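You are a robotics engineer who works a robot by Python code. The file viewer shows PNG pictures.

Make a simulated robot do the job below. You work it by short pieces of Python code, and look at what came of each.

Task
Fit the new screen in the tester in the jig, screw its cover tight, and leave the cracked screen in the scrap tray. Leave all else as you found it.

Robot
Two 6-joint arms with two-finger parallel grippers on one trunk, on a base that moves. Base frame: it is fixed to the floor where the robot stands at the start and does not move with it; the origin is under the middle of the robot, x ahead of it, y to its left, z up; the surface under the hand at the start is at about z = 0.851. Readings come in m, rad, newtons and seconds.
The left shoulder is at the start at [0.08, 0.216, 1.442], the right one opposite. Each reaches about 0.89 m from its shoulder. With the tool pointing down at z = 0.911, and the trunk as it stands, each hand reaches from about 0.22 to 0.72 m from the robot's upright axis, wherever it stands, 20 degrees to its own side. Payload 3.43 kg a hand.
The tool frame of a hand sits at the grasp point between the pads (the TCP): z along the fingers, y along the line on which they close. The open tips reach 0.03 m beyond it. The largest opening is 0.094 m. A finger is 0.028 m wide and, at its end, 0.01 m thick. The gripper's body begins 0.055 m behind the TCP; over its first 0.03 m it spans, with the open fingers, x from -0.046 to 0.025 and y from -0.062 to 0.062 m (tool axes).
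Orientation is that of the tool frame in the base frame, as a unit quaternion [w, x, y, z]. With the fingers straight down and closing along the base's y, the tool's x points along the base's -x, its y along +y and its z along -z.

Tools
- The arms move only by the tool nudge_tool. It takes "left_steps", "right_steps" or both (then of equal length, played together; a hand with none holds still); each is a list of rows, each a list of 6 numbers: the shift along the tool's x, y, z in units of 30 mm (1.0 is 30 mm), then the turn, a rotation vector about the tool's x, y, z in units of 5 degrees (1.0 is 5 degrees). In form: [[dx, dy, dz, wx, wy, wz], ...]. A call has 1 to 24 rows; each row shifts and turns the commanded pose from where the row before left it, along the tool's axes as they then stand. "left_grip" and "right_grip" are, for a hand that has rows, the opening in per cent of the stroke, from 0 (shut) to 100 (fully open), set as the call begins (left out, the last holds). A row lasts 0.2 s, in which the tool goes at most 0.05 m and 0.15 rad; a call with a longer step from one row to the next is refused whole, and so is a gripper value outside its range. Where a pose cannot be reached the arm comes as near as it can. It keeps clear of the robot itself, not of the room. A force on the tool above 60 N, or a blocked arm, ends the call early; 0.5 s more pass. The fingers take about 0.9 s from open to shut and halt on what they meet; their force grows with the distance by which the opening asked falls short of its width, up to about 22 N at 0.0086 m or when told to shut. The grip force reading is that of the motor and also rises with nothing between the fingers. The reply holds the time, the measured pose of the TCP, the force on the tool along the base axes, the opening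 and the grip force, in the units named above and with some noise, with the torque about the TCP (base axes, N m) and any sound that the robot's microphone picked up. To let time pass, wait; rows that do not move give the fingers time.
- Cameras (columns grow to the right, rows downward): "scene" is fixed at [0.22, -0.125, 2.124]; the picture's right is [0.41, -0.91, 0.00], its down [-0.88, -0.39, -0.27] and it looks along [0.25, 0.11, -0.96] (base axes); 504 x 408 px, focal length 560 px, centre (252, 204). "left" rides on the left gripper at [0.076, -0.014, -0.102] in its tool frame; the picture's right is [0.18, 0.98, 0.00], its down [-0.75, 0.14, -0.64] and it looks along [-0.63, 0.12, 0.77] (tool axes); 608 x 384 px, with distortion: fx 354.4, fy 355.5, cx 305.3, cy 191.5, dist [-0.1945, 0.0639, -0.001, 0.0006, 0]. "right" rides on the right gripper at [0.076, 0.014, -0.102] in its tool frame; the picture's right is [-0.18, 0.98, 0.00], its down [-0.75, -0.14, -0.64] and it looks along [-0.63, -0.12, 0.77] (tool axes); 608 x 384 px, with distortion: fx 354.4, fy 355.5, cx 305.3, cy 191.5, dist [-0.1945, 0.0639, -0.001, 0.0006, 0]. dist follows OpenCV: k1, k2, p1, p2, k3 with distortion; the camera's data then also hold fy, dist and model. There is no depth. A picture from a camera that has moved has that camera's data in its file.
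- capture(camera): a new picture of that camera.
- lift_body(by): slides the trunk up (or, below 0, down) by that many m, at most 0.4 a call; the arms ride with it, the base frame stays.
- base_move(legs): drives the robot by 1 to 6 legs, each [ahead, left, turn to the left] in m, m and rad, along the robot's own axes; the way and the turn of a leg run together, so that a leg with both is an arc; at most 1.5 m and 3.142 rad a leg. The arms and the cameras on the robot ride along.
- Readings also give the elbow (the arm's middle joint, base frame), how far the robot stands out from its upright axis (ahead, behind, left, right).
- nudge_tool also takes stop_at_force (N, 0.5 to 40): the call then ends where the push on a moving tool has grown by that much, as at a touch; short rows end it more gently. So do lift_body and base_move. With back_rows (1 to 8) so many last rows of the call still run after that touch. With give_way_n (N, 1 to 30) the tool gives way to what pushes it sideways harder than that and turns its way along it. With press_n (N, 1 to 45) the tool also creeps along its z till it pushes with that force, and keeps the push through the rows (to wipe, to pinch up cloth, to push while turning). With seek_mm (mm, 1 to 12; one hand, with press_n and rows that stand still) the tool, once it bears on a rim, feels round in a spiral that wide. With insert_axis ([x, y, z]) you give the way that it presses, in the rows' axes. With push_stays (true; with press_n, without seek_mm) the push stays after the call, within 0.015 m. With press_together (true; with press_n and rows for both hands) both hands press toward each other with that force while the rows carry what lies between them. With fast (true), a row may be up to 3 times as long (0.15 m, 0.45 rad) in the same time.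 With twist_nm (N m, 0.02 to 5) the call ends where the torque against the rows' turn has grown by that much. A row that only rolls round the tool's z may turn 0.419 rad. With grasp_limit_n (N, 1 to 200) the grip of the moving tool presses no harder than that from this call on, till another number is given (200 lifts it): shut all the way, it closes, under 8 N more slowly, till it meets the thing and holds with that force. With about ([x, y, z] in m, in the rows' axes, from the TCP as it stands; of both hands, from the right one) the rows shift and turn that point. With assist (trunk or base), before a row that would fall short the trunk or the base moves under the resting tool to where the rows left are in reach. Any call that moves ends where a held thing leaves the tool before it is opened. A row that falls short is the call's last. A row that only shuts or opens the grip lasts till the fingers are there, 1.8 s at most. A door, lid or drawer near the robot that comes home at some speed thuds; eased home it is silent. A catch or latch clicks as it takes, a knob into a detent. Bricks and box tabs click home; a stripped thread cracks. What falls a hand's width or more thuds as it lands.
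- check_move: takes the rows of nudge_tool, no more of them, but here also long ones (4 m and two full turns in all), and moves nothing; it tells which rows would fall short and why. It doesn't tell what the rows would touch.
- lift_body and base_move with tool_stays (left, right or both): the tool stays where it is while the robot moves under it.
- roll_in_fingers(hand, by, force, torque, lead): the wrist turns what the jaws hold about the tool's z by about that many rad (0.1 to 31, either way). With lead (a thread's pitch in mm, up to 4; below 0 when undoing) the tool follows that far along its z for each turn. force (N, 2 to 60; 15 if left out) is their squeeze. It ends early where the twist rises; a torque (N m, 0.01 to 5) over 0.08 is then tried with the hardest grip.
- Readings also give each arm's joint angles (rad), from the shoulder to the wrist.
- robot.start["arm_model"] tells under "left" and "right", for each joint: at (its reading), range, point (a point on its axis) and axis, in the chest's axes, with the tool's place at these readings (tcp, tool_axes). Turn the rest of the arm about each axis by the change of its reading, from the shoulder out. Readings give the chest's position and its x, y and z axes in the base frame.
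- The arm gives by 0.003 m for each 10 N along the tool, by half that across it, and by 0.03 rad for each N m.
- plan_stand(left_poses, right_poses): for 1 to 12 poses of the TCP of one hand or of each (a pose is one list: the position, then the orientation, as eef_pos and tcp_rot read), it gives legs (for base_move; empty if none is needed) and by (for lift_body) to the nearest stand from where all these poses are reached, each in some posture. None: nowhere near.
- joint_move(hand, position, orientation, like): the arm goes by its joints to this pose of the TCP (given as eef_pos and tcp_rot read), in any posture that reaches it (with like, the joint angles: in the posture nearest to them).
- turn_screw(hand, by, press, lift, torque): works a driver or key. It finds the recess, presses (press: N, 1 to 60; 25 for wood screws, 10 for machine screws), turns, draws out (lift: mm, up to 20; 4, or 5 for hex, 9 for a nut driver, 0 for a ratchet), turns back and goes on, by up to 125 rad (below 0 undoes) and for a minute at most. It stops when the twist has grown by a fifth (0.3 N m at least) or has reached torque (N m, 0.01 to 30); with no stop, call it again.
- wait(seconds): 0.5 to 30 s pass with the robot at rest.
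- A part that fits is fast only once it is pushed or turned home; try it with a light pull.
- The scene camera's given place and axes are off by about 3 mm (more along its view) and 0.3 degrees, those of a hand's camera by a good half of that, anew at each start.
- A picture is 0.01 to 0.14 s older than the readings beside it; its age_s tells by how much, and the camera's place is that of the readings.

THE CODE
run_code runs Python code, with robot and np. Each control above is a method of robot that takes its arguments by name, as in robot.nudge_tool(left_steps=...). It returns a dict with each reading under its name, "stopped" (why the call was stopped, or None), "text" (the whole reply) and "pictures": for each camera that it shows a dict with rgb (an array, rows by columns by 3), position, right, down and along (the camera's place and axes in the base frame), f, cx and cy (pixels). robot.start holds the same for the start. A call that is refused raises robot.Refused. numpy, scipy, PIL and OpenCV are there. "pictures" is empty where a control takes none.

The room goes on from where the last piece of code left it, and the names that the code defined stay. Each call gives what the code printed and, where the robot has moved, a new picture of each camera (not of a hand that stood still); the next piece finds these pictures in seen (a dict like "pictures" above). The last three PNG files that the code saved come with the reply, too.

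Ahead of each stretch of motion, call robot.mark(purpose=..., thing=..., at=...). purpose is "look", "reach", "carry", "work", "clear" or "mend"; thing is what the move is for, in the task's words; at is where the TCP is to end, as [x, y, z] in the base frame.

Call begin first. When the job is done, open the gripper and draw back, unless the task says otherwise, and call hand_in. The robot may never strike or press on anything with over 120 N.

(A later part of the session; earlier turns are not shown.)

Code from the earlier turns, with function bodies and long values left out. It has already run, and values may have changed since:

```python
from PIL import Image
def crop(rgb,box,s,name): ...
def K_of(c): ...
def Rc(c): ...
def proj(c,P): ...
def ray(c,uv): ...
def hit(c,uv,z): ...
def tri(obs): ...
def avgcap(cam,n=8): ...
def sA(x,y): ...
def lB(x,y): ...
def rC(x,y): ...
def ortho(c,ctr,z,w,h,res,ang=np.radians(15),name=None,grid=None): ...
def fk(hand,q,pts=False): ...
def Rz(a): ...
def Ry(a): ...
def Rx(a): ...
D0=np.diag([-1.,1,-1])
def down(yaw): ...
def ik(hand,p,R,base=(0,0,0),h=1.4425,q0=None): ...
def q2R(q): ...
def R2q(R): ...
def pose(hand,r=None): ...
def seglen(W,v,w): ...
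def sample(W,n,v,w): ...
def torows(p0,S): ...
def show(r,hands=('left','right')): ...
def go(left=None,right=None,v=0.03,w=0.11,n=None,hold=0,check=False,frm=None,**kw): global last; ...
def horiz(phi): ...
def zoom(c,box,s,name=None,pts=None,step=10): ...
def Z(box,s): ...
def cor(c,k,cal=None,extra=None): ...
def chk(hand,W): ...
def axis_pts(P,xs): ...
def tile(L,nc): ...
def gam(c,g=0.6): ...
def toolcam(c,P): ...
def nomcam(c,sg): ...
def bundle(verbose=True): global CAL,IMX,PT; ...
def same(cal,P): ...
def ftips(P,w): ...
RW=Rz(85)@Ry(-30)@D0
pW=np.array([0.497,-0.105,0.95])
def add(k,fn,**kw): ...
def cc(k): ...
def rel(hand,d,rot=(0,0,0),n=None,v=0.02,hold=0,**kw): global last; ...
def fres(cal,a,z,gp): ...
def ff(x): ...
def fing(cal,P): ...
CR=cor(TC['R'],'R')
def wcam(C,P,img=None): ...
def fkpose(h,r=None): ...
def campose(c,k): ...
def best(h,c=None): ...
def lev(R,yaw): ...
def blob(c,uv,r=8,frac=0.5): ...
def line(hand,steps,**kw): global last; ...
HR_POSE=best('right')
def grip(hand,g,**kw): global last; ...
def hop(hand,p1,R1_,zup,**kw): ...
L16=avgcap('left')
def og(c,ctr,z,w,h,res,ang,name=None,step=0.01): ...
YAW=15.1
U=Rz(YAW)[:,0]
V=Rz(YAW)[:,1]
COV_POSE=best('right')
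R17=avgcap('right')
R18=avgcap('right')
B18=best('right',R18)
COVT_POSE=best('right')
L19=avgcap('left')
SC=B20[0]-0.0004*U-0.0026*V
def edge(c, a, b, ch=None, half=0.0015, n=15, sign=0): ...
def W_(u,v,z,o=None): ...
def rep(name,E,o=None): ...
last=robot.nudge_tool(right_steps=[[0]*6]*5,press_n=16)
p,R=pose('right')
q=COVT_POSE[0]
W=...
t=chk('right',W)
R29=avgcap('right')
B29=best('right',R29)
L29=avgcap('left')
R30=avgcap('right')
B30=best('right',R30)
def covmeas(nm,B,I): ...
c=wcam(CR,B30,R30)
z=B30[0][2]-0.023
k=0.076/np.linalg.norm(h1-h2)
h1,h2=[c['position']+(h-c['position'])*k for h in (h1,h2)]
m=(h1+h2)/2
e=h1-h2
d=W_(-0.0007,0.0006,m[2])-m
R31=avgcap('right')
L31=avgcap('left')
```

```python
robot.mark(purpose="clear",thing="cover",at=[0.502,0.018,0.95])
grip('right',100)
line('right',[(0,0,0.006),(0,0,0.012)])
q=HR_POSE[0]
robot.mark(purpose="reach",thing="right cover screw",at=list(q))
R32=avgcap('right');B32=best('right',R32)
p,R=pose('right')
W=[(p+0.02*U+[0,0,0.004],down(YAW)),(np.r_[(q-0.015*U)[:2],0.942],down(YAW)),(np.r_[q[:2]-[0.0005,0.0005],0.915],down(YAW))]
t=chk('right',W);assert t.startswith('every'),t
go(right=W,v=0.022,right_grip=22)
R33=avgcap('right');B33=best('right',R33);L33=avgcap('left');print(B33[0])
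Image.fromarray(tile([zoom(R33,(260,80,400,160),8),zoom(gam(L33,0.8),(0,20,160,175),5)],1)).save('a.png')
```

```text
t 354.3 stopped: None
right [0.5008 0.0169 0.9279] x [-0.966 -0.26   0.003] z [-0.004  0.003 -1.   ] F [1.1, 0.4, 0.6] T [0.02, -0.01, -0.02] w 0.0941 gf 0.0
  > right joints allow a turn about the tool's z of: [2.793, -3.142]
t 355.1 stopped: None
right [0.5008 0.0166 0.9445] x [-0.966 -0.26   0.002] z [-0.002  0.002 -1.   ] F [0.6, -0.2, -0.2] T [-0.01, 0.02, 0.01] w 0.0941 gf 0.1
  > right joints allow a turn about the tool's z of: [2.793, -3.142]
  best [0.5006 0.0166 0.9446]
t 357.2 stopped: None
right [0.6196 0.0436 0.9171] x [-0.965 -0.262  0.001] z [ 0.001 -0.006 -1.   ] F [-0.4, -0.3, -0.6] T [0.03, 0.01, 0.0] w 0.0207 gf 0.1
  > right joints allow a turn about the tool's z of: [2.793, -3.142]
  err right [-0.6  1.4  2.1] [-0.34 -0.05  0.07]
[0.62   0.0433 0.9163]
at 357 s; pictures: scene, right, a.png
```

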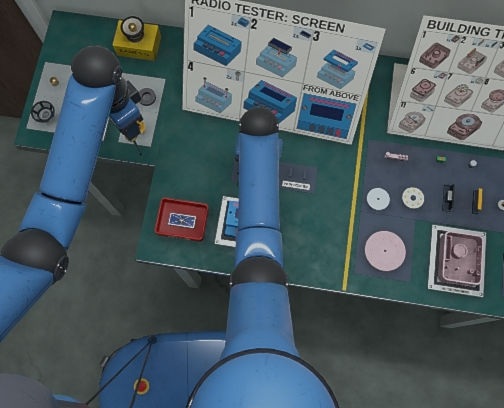

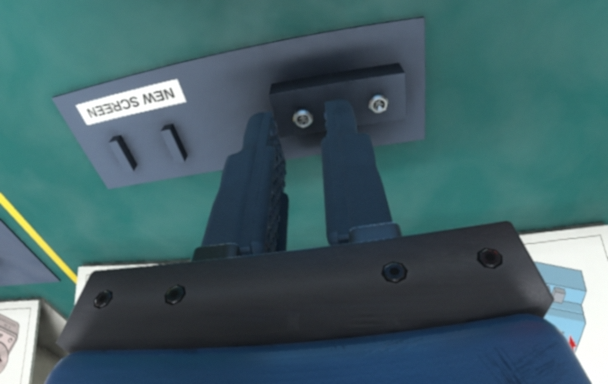

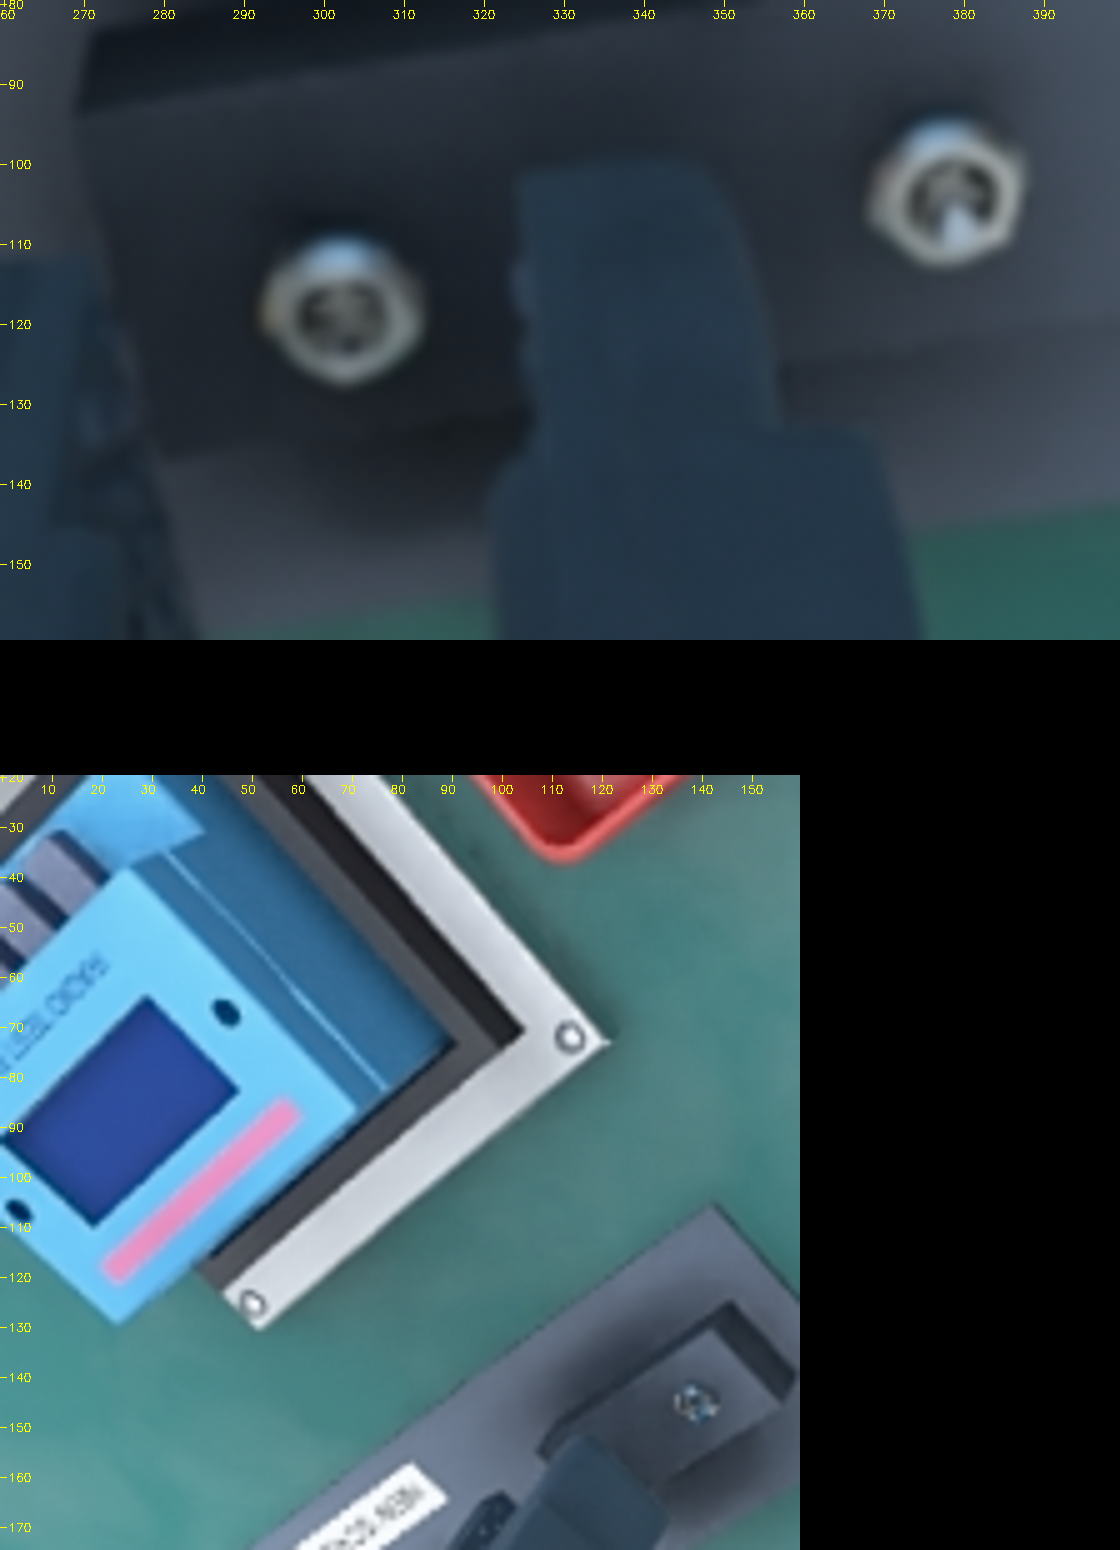

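```python
c=wcam(CR,B33,R33)
for z in (0.870,0.871,0.872): a,b=hit(c,(302.3,119.2),z),hit(c,(378,104.5),z);print(z,a,b,np.linalg.norm(a-b))
c32=wcam(CR,B32,R32);e_=[blob(R32,proj(c32,W_(0,s*0.038,0.9043))[0],8)[0] for s in (1,-1)];H1,H2=[hit(c32,x,0.9043) for x in e_];print(H1,H2,np.linalg.norm(H1-H2))
a=hit(c,(302.3,119.2),0.8715);SB=hit(c,(378,104.5),0.8715)
rel('right',np.r_[a[:2],0.8975]-B33[0],rot=lev(B33[1],YAW),v=0.008,stop_at_force=4)
assert last['stopped'] is None
grip('right',0);print(best('right')[0])
assert 0.006<last['right_gripper_width']<0.0095
robot.mark(purpose="carry",thing="right cover screw",at=[H2[0],H2[1],0.94])
line('right',[(0,0,0.004),(0,0,0.008),(0,0,0.012)])
hop('right',np.r_[H2[:2],0.957],down(YAW),0.968,v=0.022)
R34=avgcap('right');B34=best('right',R34);L34=avgcap('left');print(B34[0])
Image.fromarray(tile([zoom(gam(R34),(260,70,340,160),8),zoom(gam(L34),(0,70,80,160),8)],2)).save('a.png')
```

```text
0.87 [0.6214 0.0423 0.87  ] [0.6106 0.0765 0.87  ] 0.03588185091155599
0.871 [0.6208 0.0423 0.871 ] [0.6101 0.0763 0.871 ] 0.03564117319690901
0.872 [0.6203 0.0422 0.872 ] [0.6097 0.076  0.872 ] 0.03540049548226205
[0.492  0.0538 0.9043] [ 0.5116 -0.0195  0.9043] 0.0758934251392701
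t 358.4 stopped: None
right [0.6215 0.0425 0.8968] x [-0.965 -0.262  0.001] z [ 0.001 -0.006 -1.   ] F [-0.1, -0.1, -0.3] T [0.04, 0.03, 0.01] w 0.0207 gf 0.0
  > right joints allow a turn about the tool's z of: [2.793, -3.142]
t 359.4 stopped: None
right [0.6212 0.0421 0.8966] x [-0.966 -0.26   0.002] z [-0.002  0.002 -1.   ] F [-0.6, 0.4, 0.6] T [0.02, 0.0, 0.0] w 0.0081 gf 22.3
  > right joints allow a turn about the tool's z of: [2.793, -3.142]
[0.6217 0.0422 0.8965]
t 360.5 stopped: None
right [0.6207 0.0421 0.9212] x [-0.966 -0.26   0.002] z [-0.002  0.002 -1.   ] F [-0.4, 1.0, 0.2] T [0.03, 0.03, 0.01] w 0.0081 gf 22.2
  > right joints allow a turn about the tool's z of: [2.793, -3.142]
  best [0.6207 0.0416 0.9202]
t 362.6 stopped: None
right [ 0.5125 -0.0176  0.9575] x [-0.966 -0.26  -0.004] z [ 0.004  0.003 -1.   ] F [0.2, -1.1, 0.4] T [0.01, 0.02, -0.01] w 0.0081 gf 22.0
  > right joints allow a turn about the tool's z of: [2.793, -2.967]
  err right [ 0.9  1.3 -0.5] [ 0.14 -0.21 -0.04]
  best [ 0.5124 -0.0182  0.957 ]
[ 0.5122 -0.0181  0.9573]
at 363 s; pictures: scene, right, a.png
```

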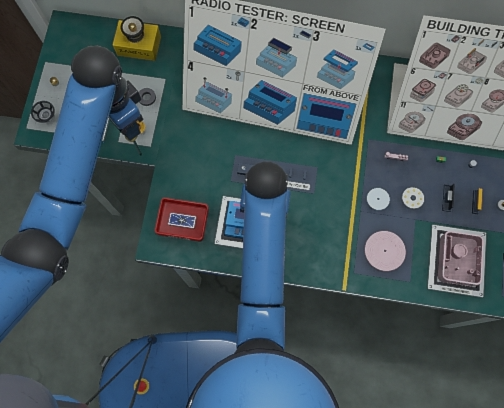

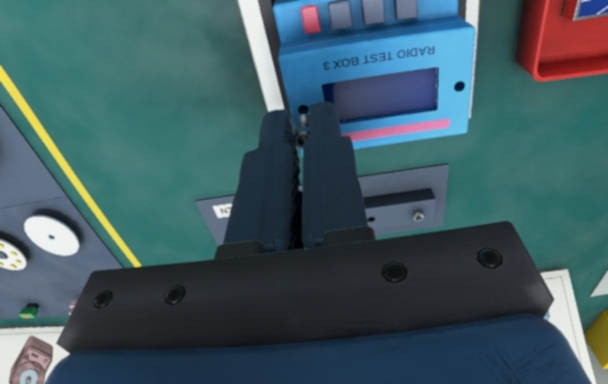

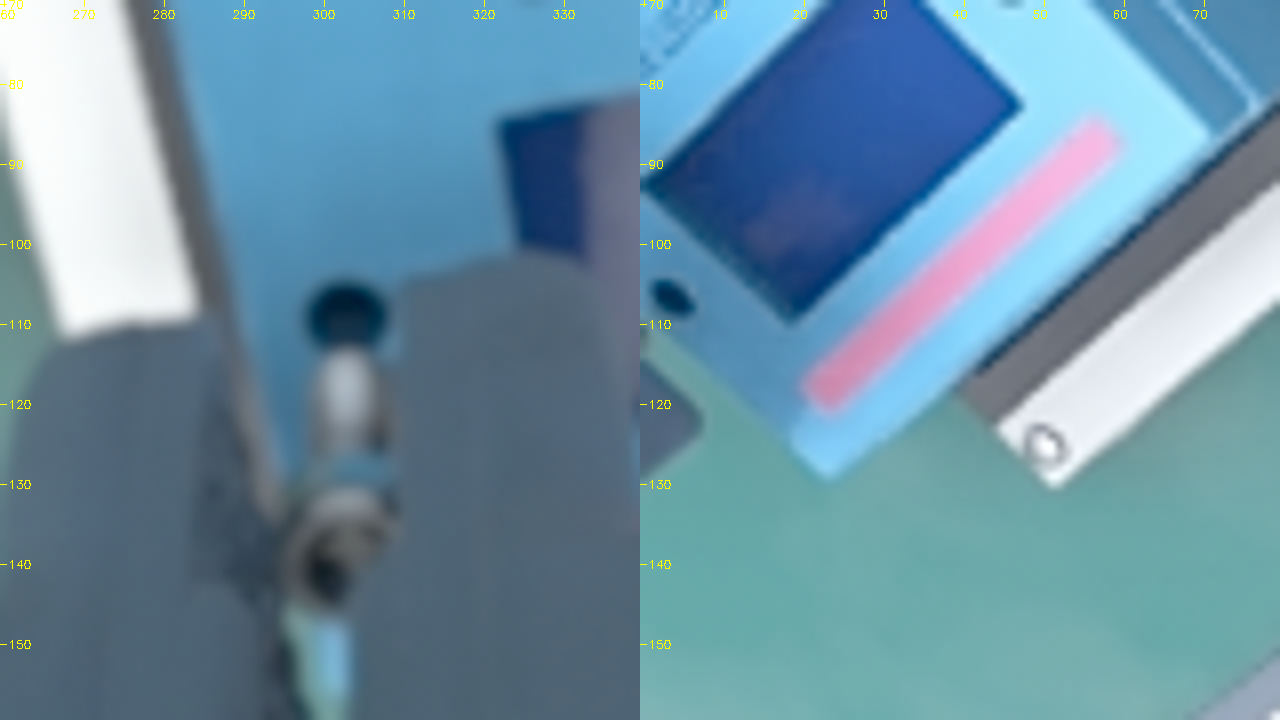

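```python
c=wcam(CR,B34,R34);tt=hit(CR,(302.9,117.5),0.0447);tp=B34[0]+B34[1]@tt;h=hit(c,(302.6,108.8),0.9043);ho=hit(c,blob(R34,(459,87),7)[0],0.9043);print(tt,hit(CR,(301.6,139),0.0257),tp,h,h-tp,np.linalg.norm(h-ho))
d=h-tp;assert np.linalg.norm(d[:2])<0.002
line('right',[(d[0],d[1],-0.005)]+[(0,0,-0.002)]*8,stop_at_force=3)
```

```text
[ 0.0005 -0.0005  0.0447] [ 0.0005 -0.0009  0.0257] [ 0.5122 -0.0187  0.9126] [ 0.5119 -0.0189  0.9043] [-0.0002 -0.0002 -0.0083] 0.07613408825504703
t 365.2 stopped: stopped in row 9 (right hand): the force on the tool changed by as much as was asked; the commanded pose now lies on the row's line, as far along as the tool got
right [ 0.5134 -0.0187  0.9374] x [-0.966 -0.26  -0.004] z [ 0.004  0.001 -1.   ] F [0.0, 1.4, 1.2] T [0.04, 0.01, 0.05] w 0.0081 gf 22.1
  > right joints allow a turn about the tool's z of: [2.793, -2.967]
  > stopped in row 9 (right hand): the force on the tool changed by as much as was asked; the commanded pose now lies on the row's line, as far along as the tool got
  best [ 0.5127 -0.0187  0.9373]
at 365 s; pictures: scene, right
```

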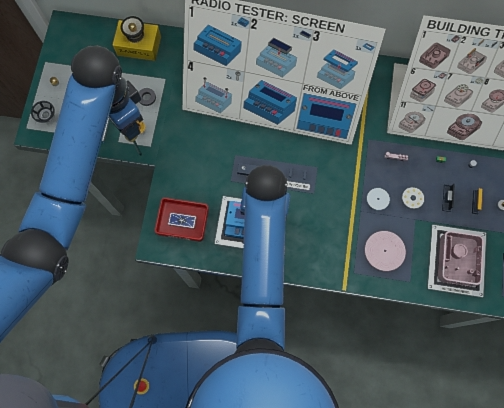

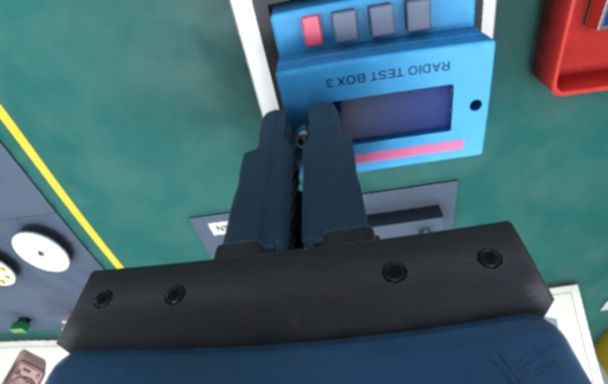

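```python
robot.mark(purpose="work",thing="right cover screw",at=[H2[0],H2[1],0.935])
last=robot.roll_in_fingers(hand='right',by=18,force=15,lead=0.8);show(last,('right',));print(best('right')[0],last['right_joint angles'])
R35=avgcap('right');B35=best('right',R35)
zoom(gam(R35),(260,80,350,170),8,'a.png');
```

```text
t 404.0 stopped: None
right [ 0.5128 -0.0187  0.9361] x [0.457 0.89  0.007] z [ 0.01   0.004 -1.   ] F [0.5, 0.6, 0.5] T [-0.01, 0.01, 0.0] w 0.0152 gf 0.0
  > fingers rolled: 17.994
  > strokes: 7
[ 0.5123 -0.0184  0.9362] [0.094, 0.026, 0.0, 1.665, 0.0, -1.681, 2.426]
at 404 s; pictures: scene, right, a.png
```

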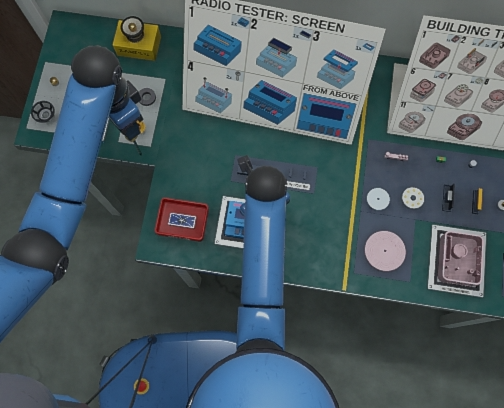

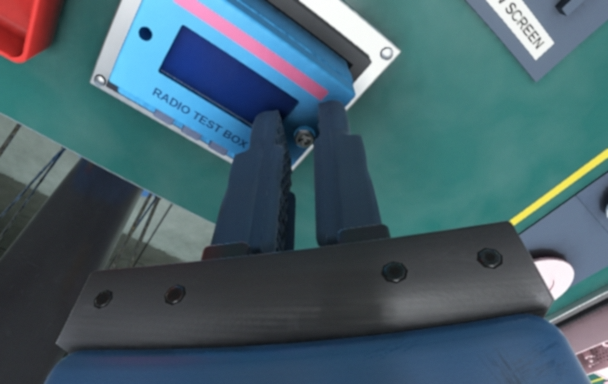

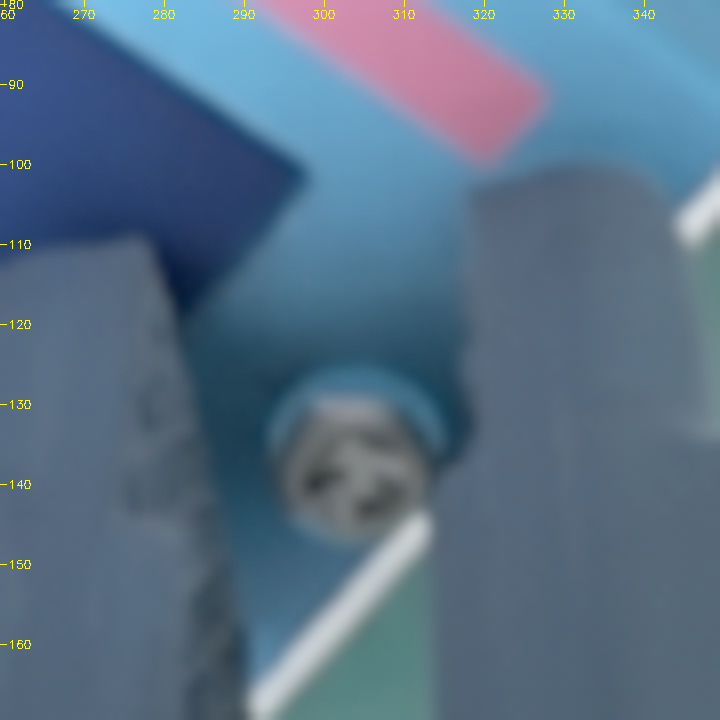

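```python
c=wcam(CR,B35,R35);ho=hit(c,blob(R35,(145.5,33),10)[0],0.9043);print('left hole',ho)
for z in (0.908,0.909,0.910,0.911,0.912): print(z,hit(c,(303.8,138.7),z))
q=np.array([0.6108,0.0768,0.8968])
robot.mark(purpose="reach",thing="left cover screw",at=list(q))
p,R=pose('right');off=p-B35[0]
up=[(p+[0,0,z],R) for z in (0.005,0.014)]
W=[up[-1],(np.array([0.595,0.062,0.945])+off,down(-10)),(np.r_[q[:2],0.915]+off,down(YAW))]
rows=torows((p,R),up+sample(W,21,0.03,0.14))
t=robot.check_move(right_steps=rows)['text'];assert t.startswith('every'),t
last=robot.nudge_tool(right_steps=rows,right_grip=22);show(last,('right',))
R36=avgcap('right');B36=best('right',R36);L36=avgcap('left');print(B36[0])
Image.fromarray(tile([zoom(R36,(260,80,340,160),8),zoom(gam(L36,0.8),(0,80,40,120),14),zoom(gam(L33,0.8),(0,80,40,120),14)],2)).save('a.png')
```

```text
left hole [0.4919 0.0545 0.9043]
0.908 [ 0.5117 -0.0192  0.908 ]
0.909 [ 0.5121 -0.0187  0.909 ]
0.91 [ 0.5124 -0.0182  0.91  ]
0.911 [ 0.5128 -0.0177  0.911 ]
0.912 [ 0.5132 -0.0173  0.912 ]
t 409.0 stopped: None
right [0.6095 0.0771 0.915 ] x [-0.965 -0.262 -0.002] z [ 0.002  0.002 -1.   ] F [-0.4, 0.6, 0.9] T [0.02, -0.02, -0.02] w 0.0204 gf 0.2
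  > right joints allow a turn about the tool's z of: [2.793, -3.142]
[0.6102 0.0771 0.9146]
at 409 s; pictures: scene, right, a.png
```

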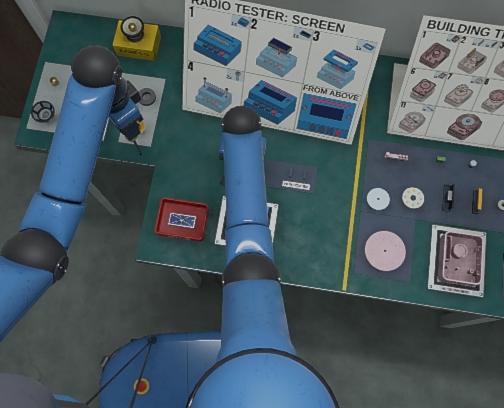

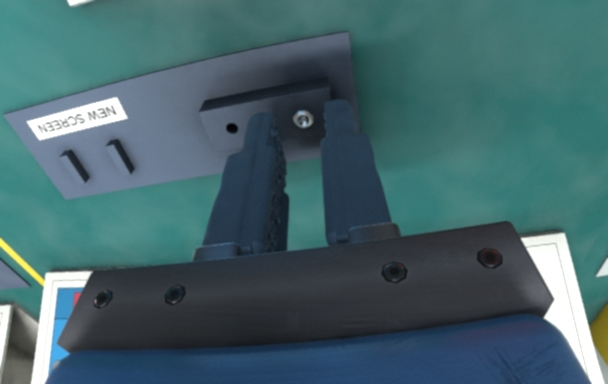

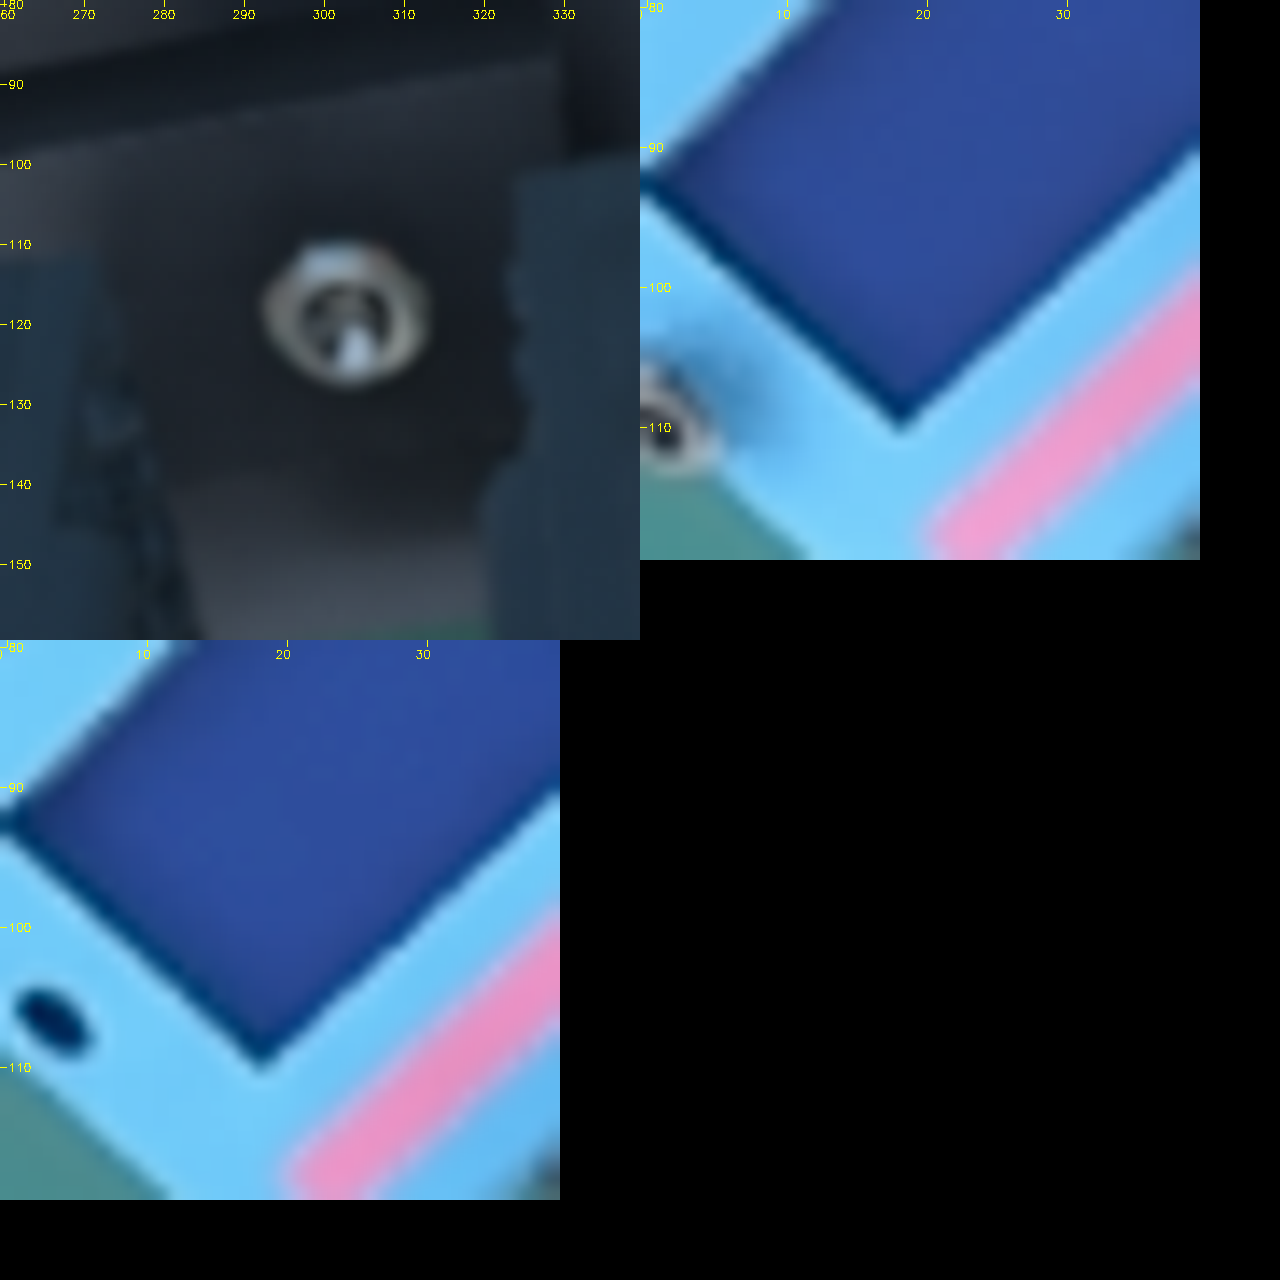

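```python
c=wcam(CR,B36,R36);a=hit(c,(302.8,119.6),0.871);print(a)
rel('right',np.r_[a[:2],0.8972]-B36[0],v=0.008,stop_at_force=4)
assert last['stopped'] is None
grip('right',0);print(best('right')[0])
assert 0.006<last['right_gripper_width']<0.0095
robot.mark(purpose="carry",thing="left cover screw",at=[0.492,0.0543,0.937])
line('right',[(0,0,0.004),(0,0,0.008),(0,0,0.012)])
hop('right',[0.4922,0.0545,0.957],down(YAW),0.968,v=0.022)
R37=avgcap('right');B37=best('right',R37);L37=avgcap('left');print(B37[0])
Image.fromarray(tile([zoom(gam(R37),(260,70,340,160),8),zoom(gam(L37),(0,30,80,120),8),zoom(gam(R37),(120,70,200,160),8)],2)).save('a.png')
```

```text
[0.6105 0.0766 0.871 ]
t 410.2 stopped: None
right [0.6112 0.0758 0.897 ] x [-0.966 -0.26  -0.002] z [ 0.002  0.002 -1.   ] F [-0.2, 0.1, -0.2] T [-0.02, 0.01, 0.02] w 0.0204 gf 0.2
  > right joints allow a turn about the tool's z of: [2.793, -3.142]
t 410.9 stopped: None
right [0.6106 0.0768 0.8976] x [-0.966 -0.26  -0.002] z [ 0.002  0.002 -1.   ] F [-0.3, 0.4, 1.0] T [0.01, 0.03, 0.02] w 0.0079 gf 21.9
  > right joints allow a turn about the tool's z of: [2.793, -3.142]
[0.6108 0.0769 0.8974]
t 411.9 stopped: None
right [0.6089 0.0751 0.9217] x [-0.966 -0.26  -0.004] z [ 0.004  0.003 -1.   ] F [-0.5, 1.2, -0.4] T [-0.04, -0.01, 0.01] w 0.0079 gf 22.1
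  > right joints allow a turn about the tool's z of: [2.793, -3.142]
  best [0.6092 0.0751 0.9211]
t 414.0 stopped: None
right [0.4934 0.0546 0.9573] x [-0.966 -0.26  -0.002] z [ 0.002  0.002 -1.   ] F [0.5, -0.1, 0.7] T [0.01, -0.01, 0.01] w 0.0079 gf 21.8
  > right joints allow a turn about the tool's z of: [2.618, -3.316]
  err right [ 1.5  0.1 -0.3] [ 0.13 -0.1  -0.04]
  best [0.493  0.0549 0.9571]
[0.4926 0.0548 0.9575]
at 414 s; pictures: scene, right, a.png
```

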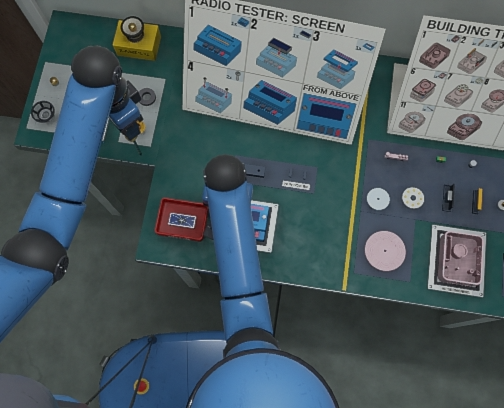

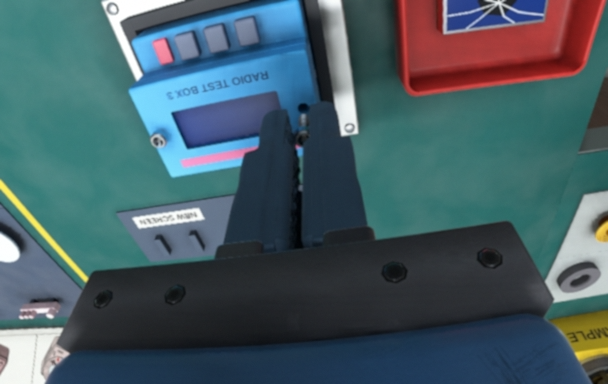

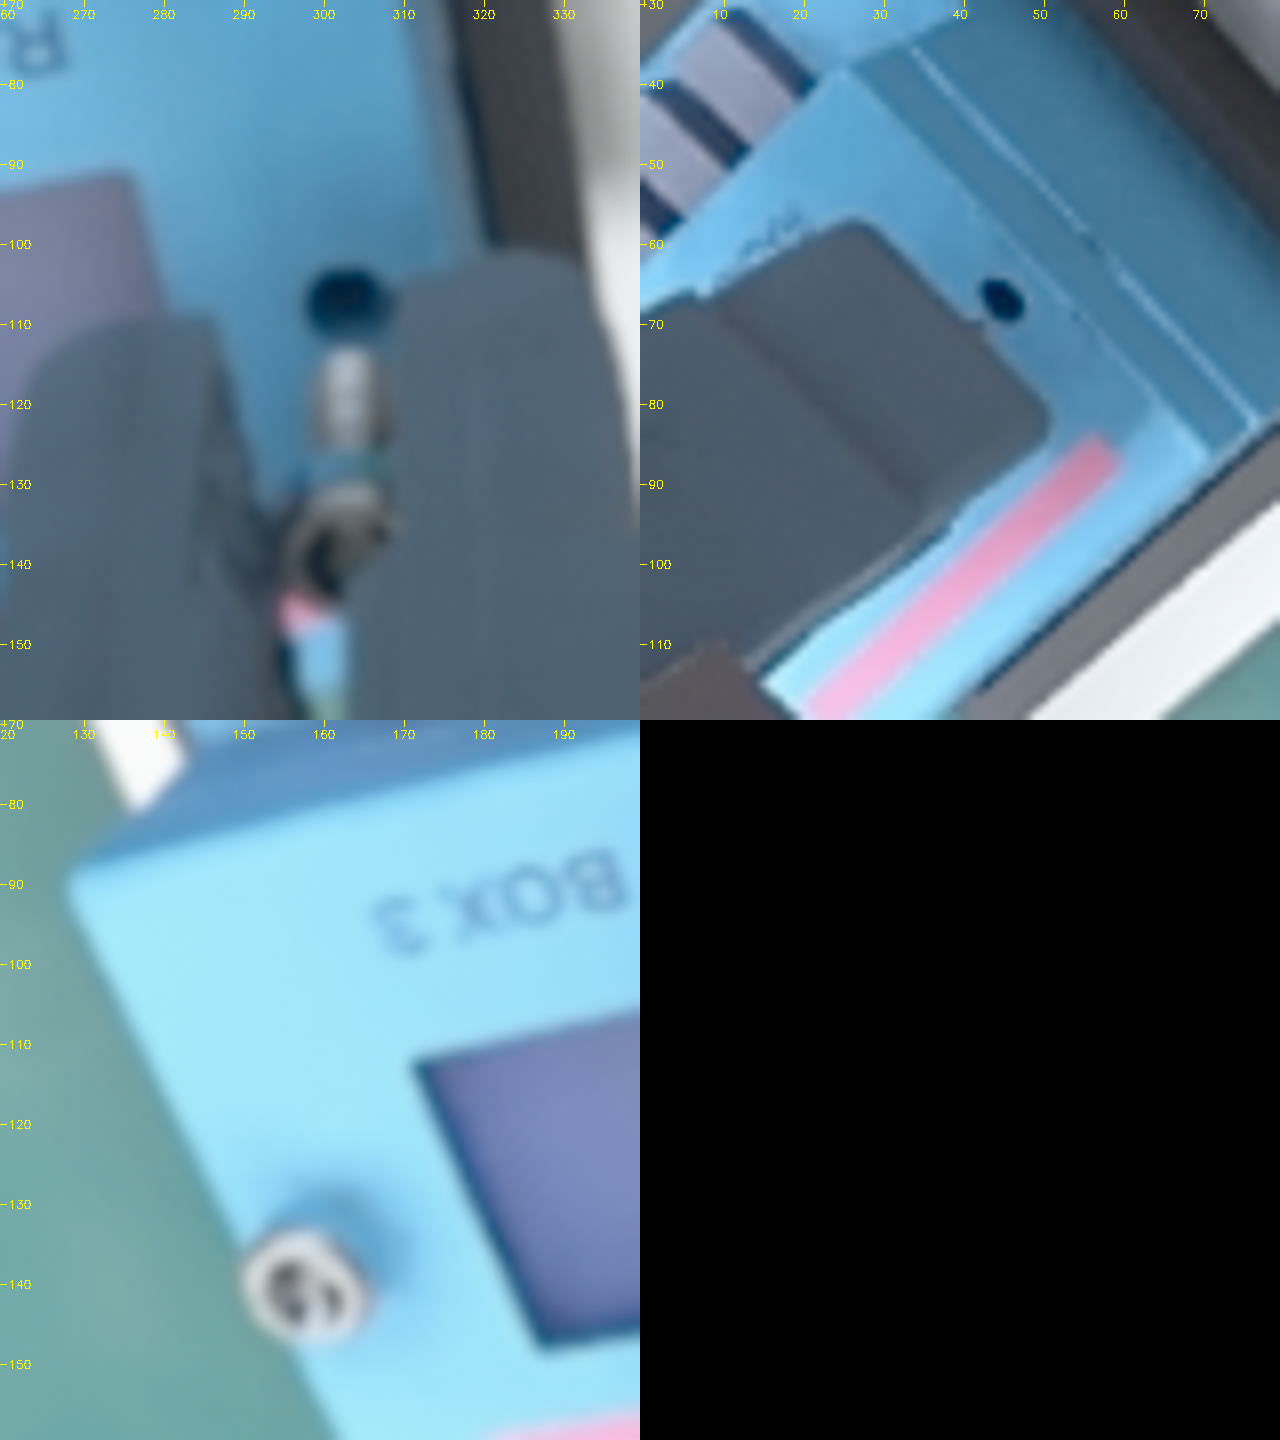

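```python
c=wcam(CR,B37,R37);tt=hit(CR,(302.9,117.0),0.045);tp=B37[0]+B37[1]@tt;h=hit(c,(302.7,107.2),0.9043);print(tt,tp,h,h-tp)
for z in (0.908,0.909,0.910,0.911): s=hit(c,(157.3,140.8),z);print(z,s,np.linalg.norm((s-h)[:2]))
d=h-tp;assert np.linalg.norm(d[:2])<0.002
line('right',[(d[0],d[1],-0.005)]+[(0,0,-0.002)]*9,stop_at_force=3)
z=best('right')[0][2]
assert 0.935<z<0.9395,z
robot.mark(purpose="work",thing="left cover screw",at=[h[0],h[1],0.935])
last=robot.roll_in_fingers(hand='right',by=18,force=15,lead=0.8);show(last,('right',));print(best('right')[0],last['right_joint angles'])
R38=avgcap('right');B38=best('right',R38)
zoom(gam(R38),(260,80,350,170),8,'a.png');
```

```text
[ 0.0006 -0.0005  0.045 ] [0.4922 0.0543 0.9125] [0.4913 0.0541 0.9043] [-0.001  -0.0002 -0.0082]
0.908 [ 0.5127 -0.0198  0.908 ] 0.07696734197227745
0.909 [ 0.5121 -0.0194  0.909 ] 0.07635290772989721
0.91 [ 0.5114 -0.0189  0.91  ] 0.0757417623565721
0.911 [ 0.5108 -0.0184  0.911 ] 0.07513398610805386
t 416.5 stopped: stopped in row 10 (right hand): the force on the tool changed by as much as was asked; the commanded pose now lies on the row's line, as far along as the tool got
right [0.4922 0.0546 0.9388] x [-0.966 -0.26  -0.002] z [ 0.002  0.002 -1.   ] F [-0.9, -1.4, 1.6] T [-0.05, 0.01, 0.02] w 0.0079 gf 22.1
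  > right joints allow a turn about the tool's z of: [2.618, -3.316]
  > stopped in row 10 (right hand): the force on the tool changed by as much as was asked; the commanded pose now lies on the row's line, as far along as the tool got
  best [0.4918 0.0549 0.9379]
t 458.8 stopped: None
right [0.4921 0.0545 0.9354] x [-0.449 -0.894  0.006] z [-0.008 -0.002 -1.   ] F [0.0, -0.1, 0.6] T [0.03, 0.01, -0.01] w 0.0153 gf 0.0
  > fingers rolled: 17.994
  > strokes: 8
[0.4921 0.0546 0.9356] [-0.101, 0.082, 0.0, 1.597, 0.003, -1.689, -0.531]
at 459 s; pictures: scene, right, a.png
```

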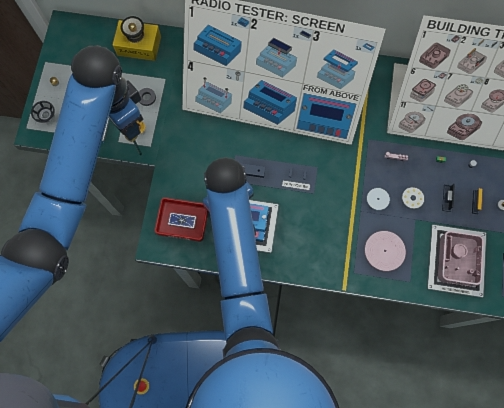

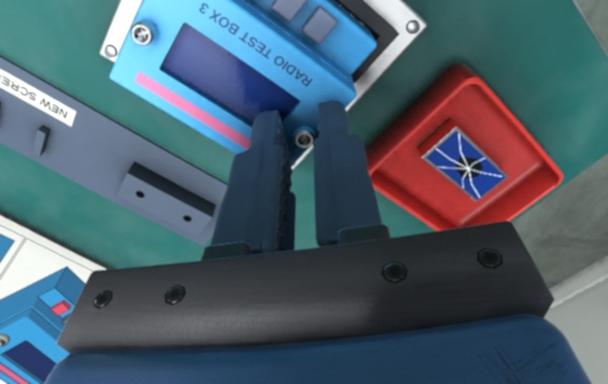

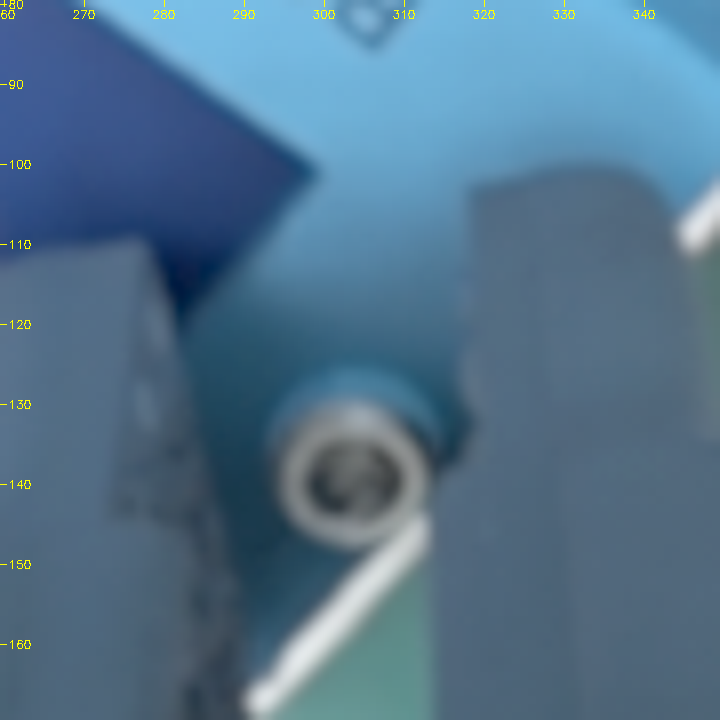

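```python
p,R=pose('right')
Wr=[(p+[0,0,0.022],R),((0.497,-0.03,0.965),Rz(76)@Ry(-16)@D0),(pW,RW)]
t=chk('right',Wr);assert t.startswith('every'),t
robot.mark(purpose="clear",thing="left cover screw",at=list(pW))
rows=torows((p,R),[(p+[0,0,0.005],R),(p+[0,0,0.015],R)]+sample([(np.array(a),b) for a,b in Wr],9,0.03,0.11))
last=robot.nudge_tool(right_steps=rows,right_grip=70);show(last,('right',))
TIP3=np.array([0.005,-0.0012,0.1743]);Rt=down(-12);tp=np.array([0.4915,0.0540,0.9095+0.006])
W=[(tp+[0.003,0.02,0.010]-Rt@TIP3,Rt),(tp-Rt@TIP3,Rt)]
t=chk('left',W);assert t.startswith('every'),t
robot.mark(purpose="reach",thing="left cover screw",at=list(W[-1][0]))
go(left=W,v=0.028)
L39=avgcap('left');R39=avgcap('right')
Image.fromarray(tile([zoom(L39,(280,0,340,60),10),zoom(R39,(325,175,385,235),10),zoom(R39,(280,145,340,205),10)],2)).save('a.png')
```

```text
t 461.4 stopped: None
right [ 0.4965 -0.1057  0.9509] x [-0.077 -0.862 -0.5  ] z [ 0.047  0.498 -0.866] F [0.8, -0.1, -0.6] T [0.0, 0.01, -0.01] w 0.0659 gf 0.0
  > right joints allow a turn about the tool's z of: [4.538, -1.396]
t 464.0 stopped: None
left [0.4976 0.0565 1.09  ] x [-0.978  0.211 -0.   ] z [-0.    -0.004 -1.   ] F [0.0, 0.4, -1.0] T [-0.01, 0.03, -0.01] w 0.03 gf 21.4
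  > left joints allow a turn about the tool's z of: [2.967, -2.793]
  err left [1.  2.4 0.2] [-0.23  0.02 -0.17]
at 464 s; pictures: scene, right, left, a.png
```

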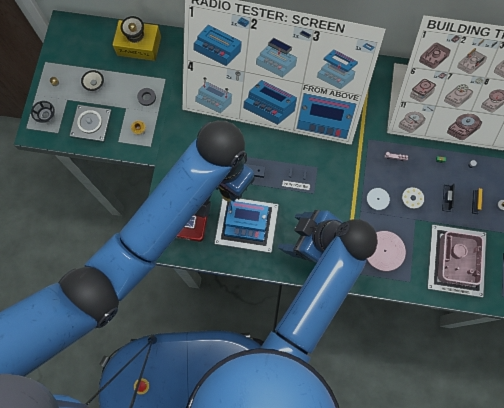

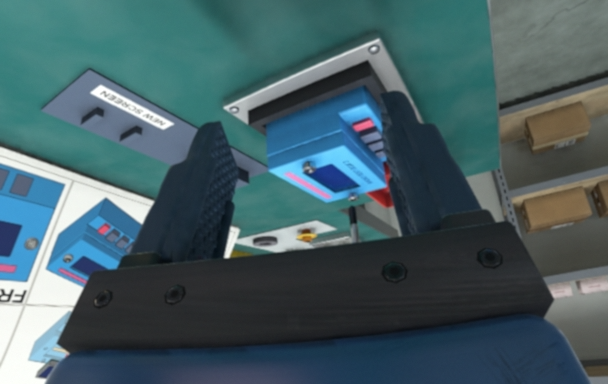

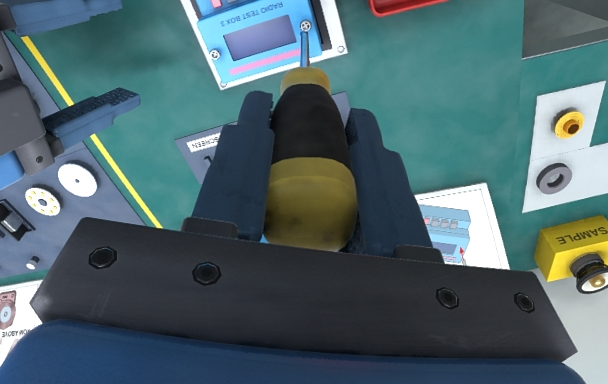

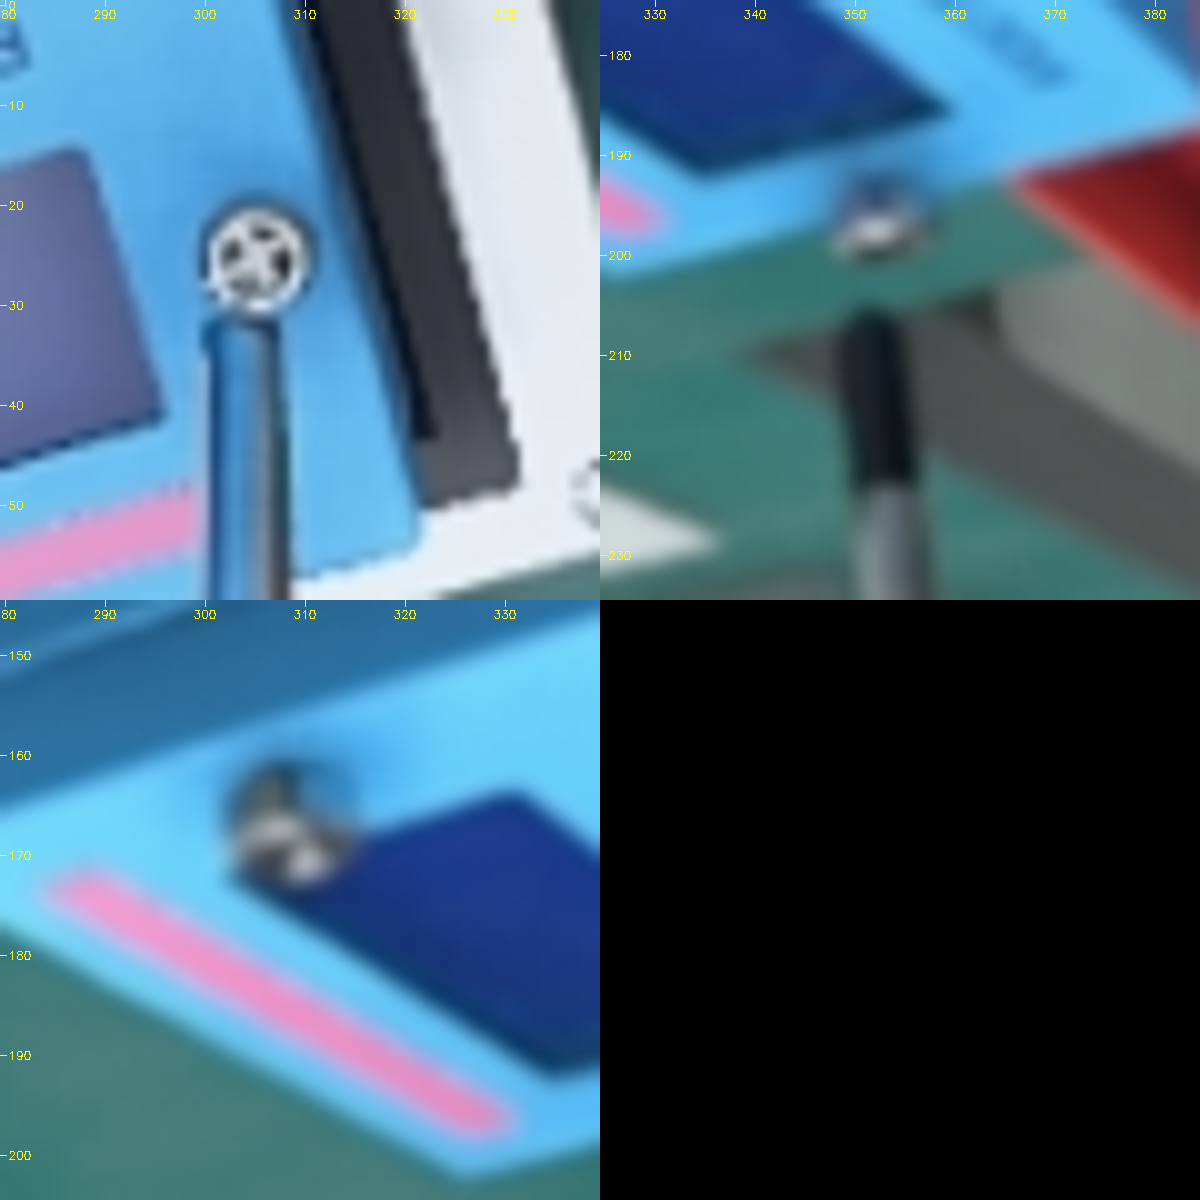

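```python
cl,cr=cor(L39,'L'),cor(R39,'R')
t_,e1=tri([(cl,(303.6,29.5)),(cr,(351.7,204.8))]);s_,e2=tri([(cl,(305.1,25.7)),(cr,(352.7,198))]);print(t_,e1,s_,e2,s_-t_)
d=s_-t_;d[2]=-0.001
assert np.linalg.norm(d)<0.004
rel('left',d)
robot.mark(purpose="work",thing="left cover screw",at=list(pose('left')[0]))
last=robot.turn_screw(hand='left',by=25,press=10,lift=4);show(last);print({k:v for k,v in last.items() if k not in robot.start})
L40=avgcap('left');R40=avgcap('right')
Image.fromarray(tile([zoom(L40,(280,0,340,60),10),zoom(R40,(325,175,385,235),10)],2)).save('a.png')
```

```text
[0.4934 0.054  0.9158] [array([0. , 0.5]), array([ 0.4, -0.2])] [0.492  0.0552 0.9099] [array([0. , 0.4]), array([ 0.3, -0.1])] [-0.0014  0.0012 -0.0059]
t 464.7 stopped: None
left [0.4959 0.0567 1.0895] x [-0.978  0.211 -0.   ] z [-0.    -0.004 -1.   ] F [0.7, 0.4, -1.0] T [0.0, -0.04, -0.03] w 0.03 gf 21.8
  > left joints allow a turn about the tool's z of: [2.967, -2.793]
t 514.3 stopped: None
left [0.4892 0.0562 1.0856] x [ 0.837  0.546 -0.025] z [-0.021 -0.015 -1.   ] F [-0.1, 0.4, -1.3] T [0.01, -0.02, 0.03] w 0.03 gf 22.0
right [ 0.4964 -0.1055  0.9514] x [-0.079 -0.862 -0.5  ] z [ 0.048  0.498 -0.866] F [-0.6, 0.7, 0.4] T [-0.01, -0.01, 0.0] w 0.0659 gf 0.0
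  > turned: 12.357
{'turned': 12.357}
at 514 s; pictures: scene, left, a.png
```

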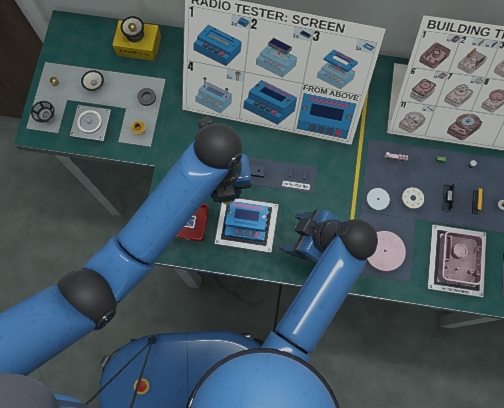

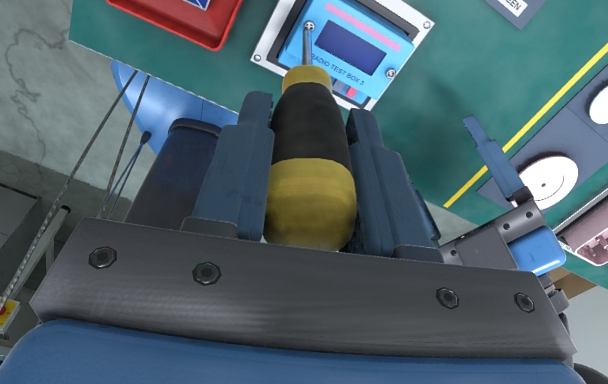

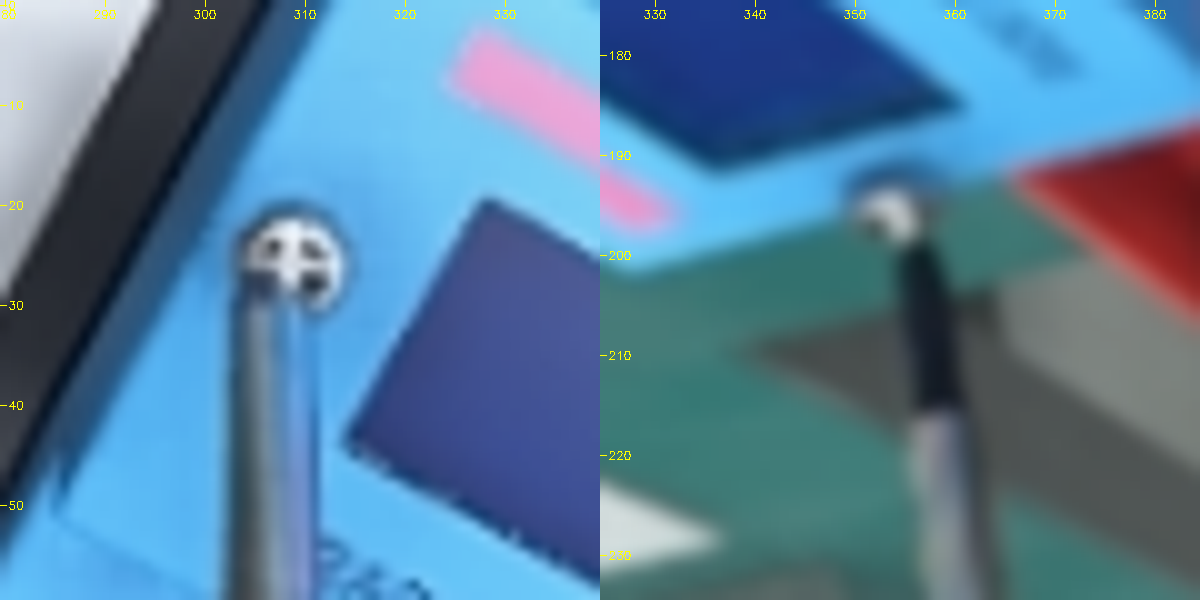

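```python
print(last['text']);print(repr(last['stopped']))
```

```text
time_s: 514.3
left_eef_pos: [0.4892, 0.0562, 1.0856]
left_tcp_rot: [0.004, 0.958, 0.285, -0.012]
left_force: [-0.1, 0.4, -1.3]
left_wrist_torque: [0.01, -0.02, 0.03]
left_gripper_width: 0.03
left_finger_force: 22.0
left_joint angles: [-0.789, 0.599, 0.0, 1.3, 0.021, -1.913, -2.243]
left_elbow: [0.1967, 0.1554, 1.2219]
right_eef_pos: [0.4964, -0.1055, 0.9514]
right_tcp_rot: [0.192, -0.651, 0.714, 0.174]
right_force: [-0.6, 0.7, 0.4]
right_wrist_torque: [-0.01, -0.01, 0.0]
right_gripper_width: 0.0659
right_finger_force: 0.0
right_joint angles: [0.635, -0.096, 0.0, 1.758, 0.525, -1.682, -1.587]
right_elbow: [0.1727, -0.1591, 1.139]
trunk travel left (down, up): [-0.833, 0.007]
robot x, y, heading: [0.0009, 0.0035, 0.473]
stands out: [0.567, 0.386, 0.365, 0.471]
chest position: [0.0011, 0.0004, 1.5012]
chest axes: [[0.8897, 0.4566, -0.0005], [-0.4566, 0.8897, 0.0003], [0.0006, 0.0, 1.0]]
turned: 12.357
None
at 514 s; pictures: none, as the robot has not moved
```

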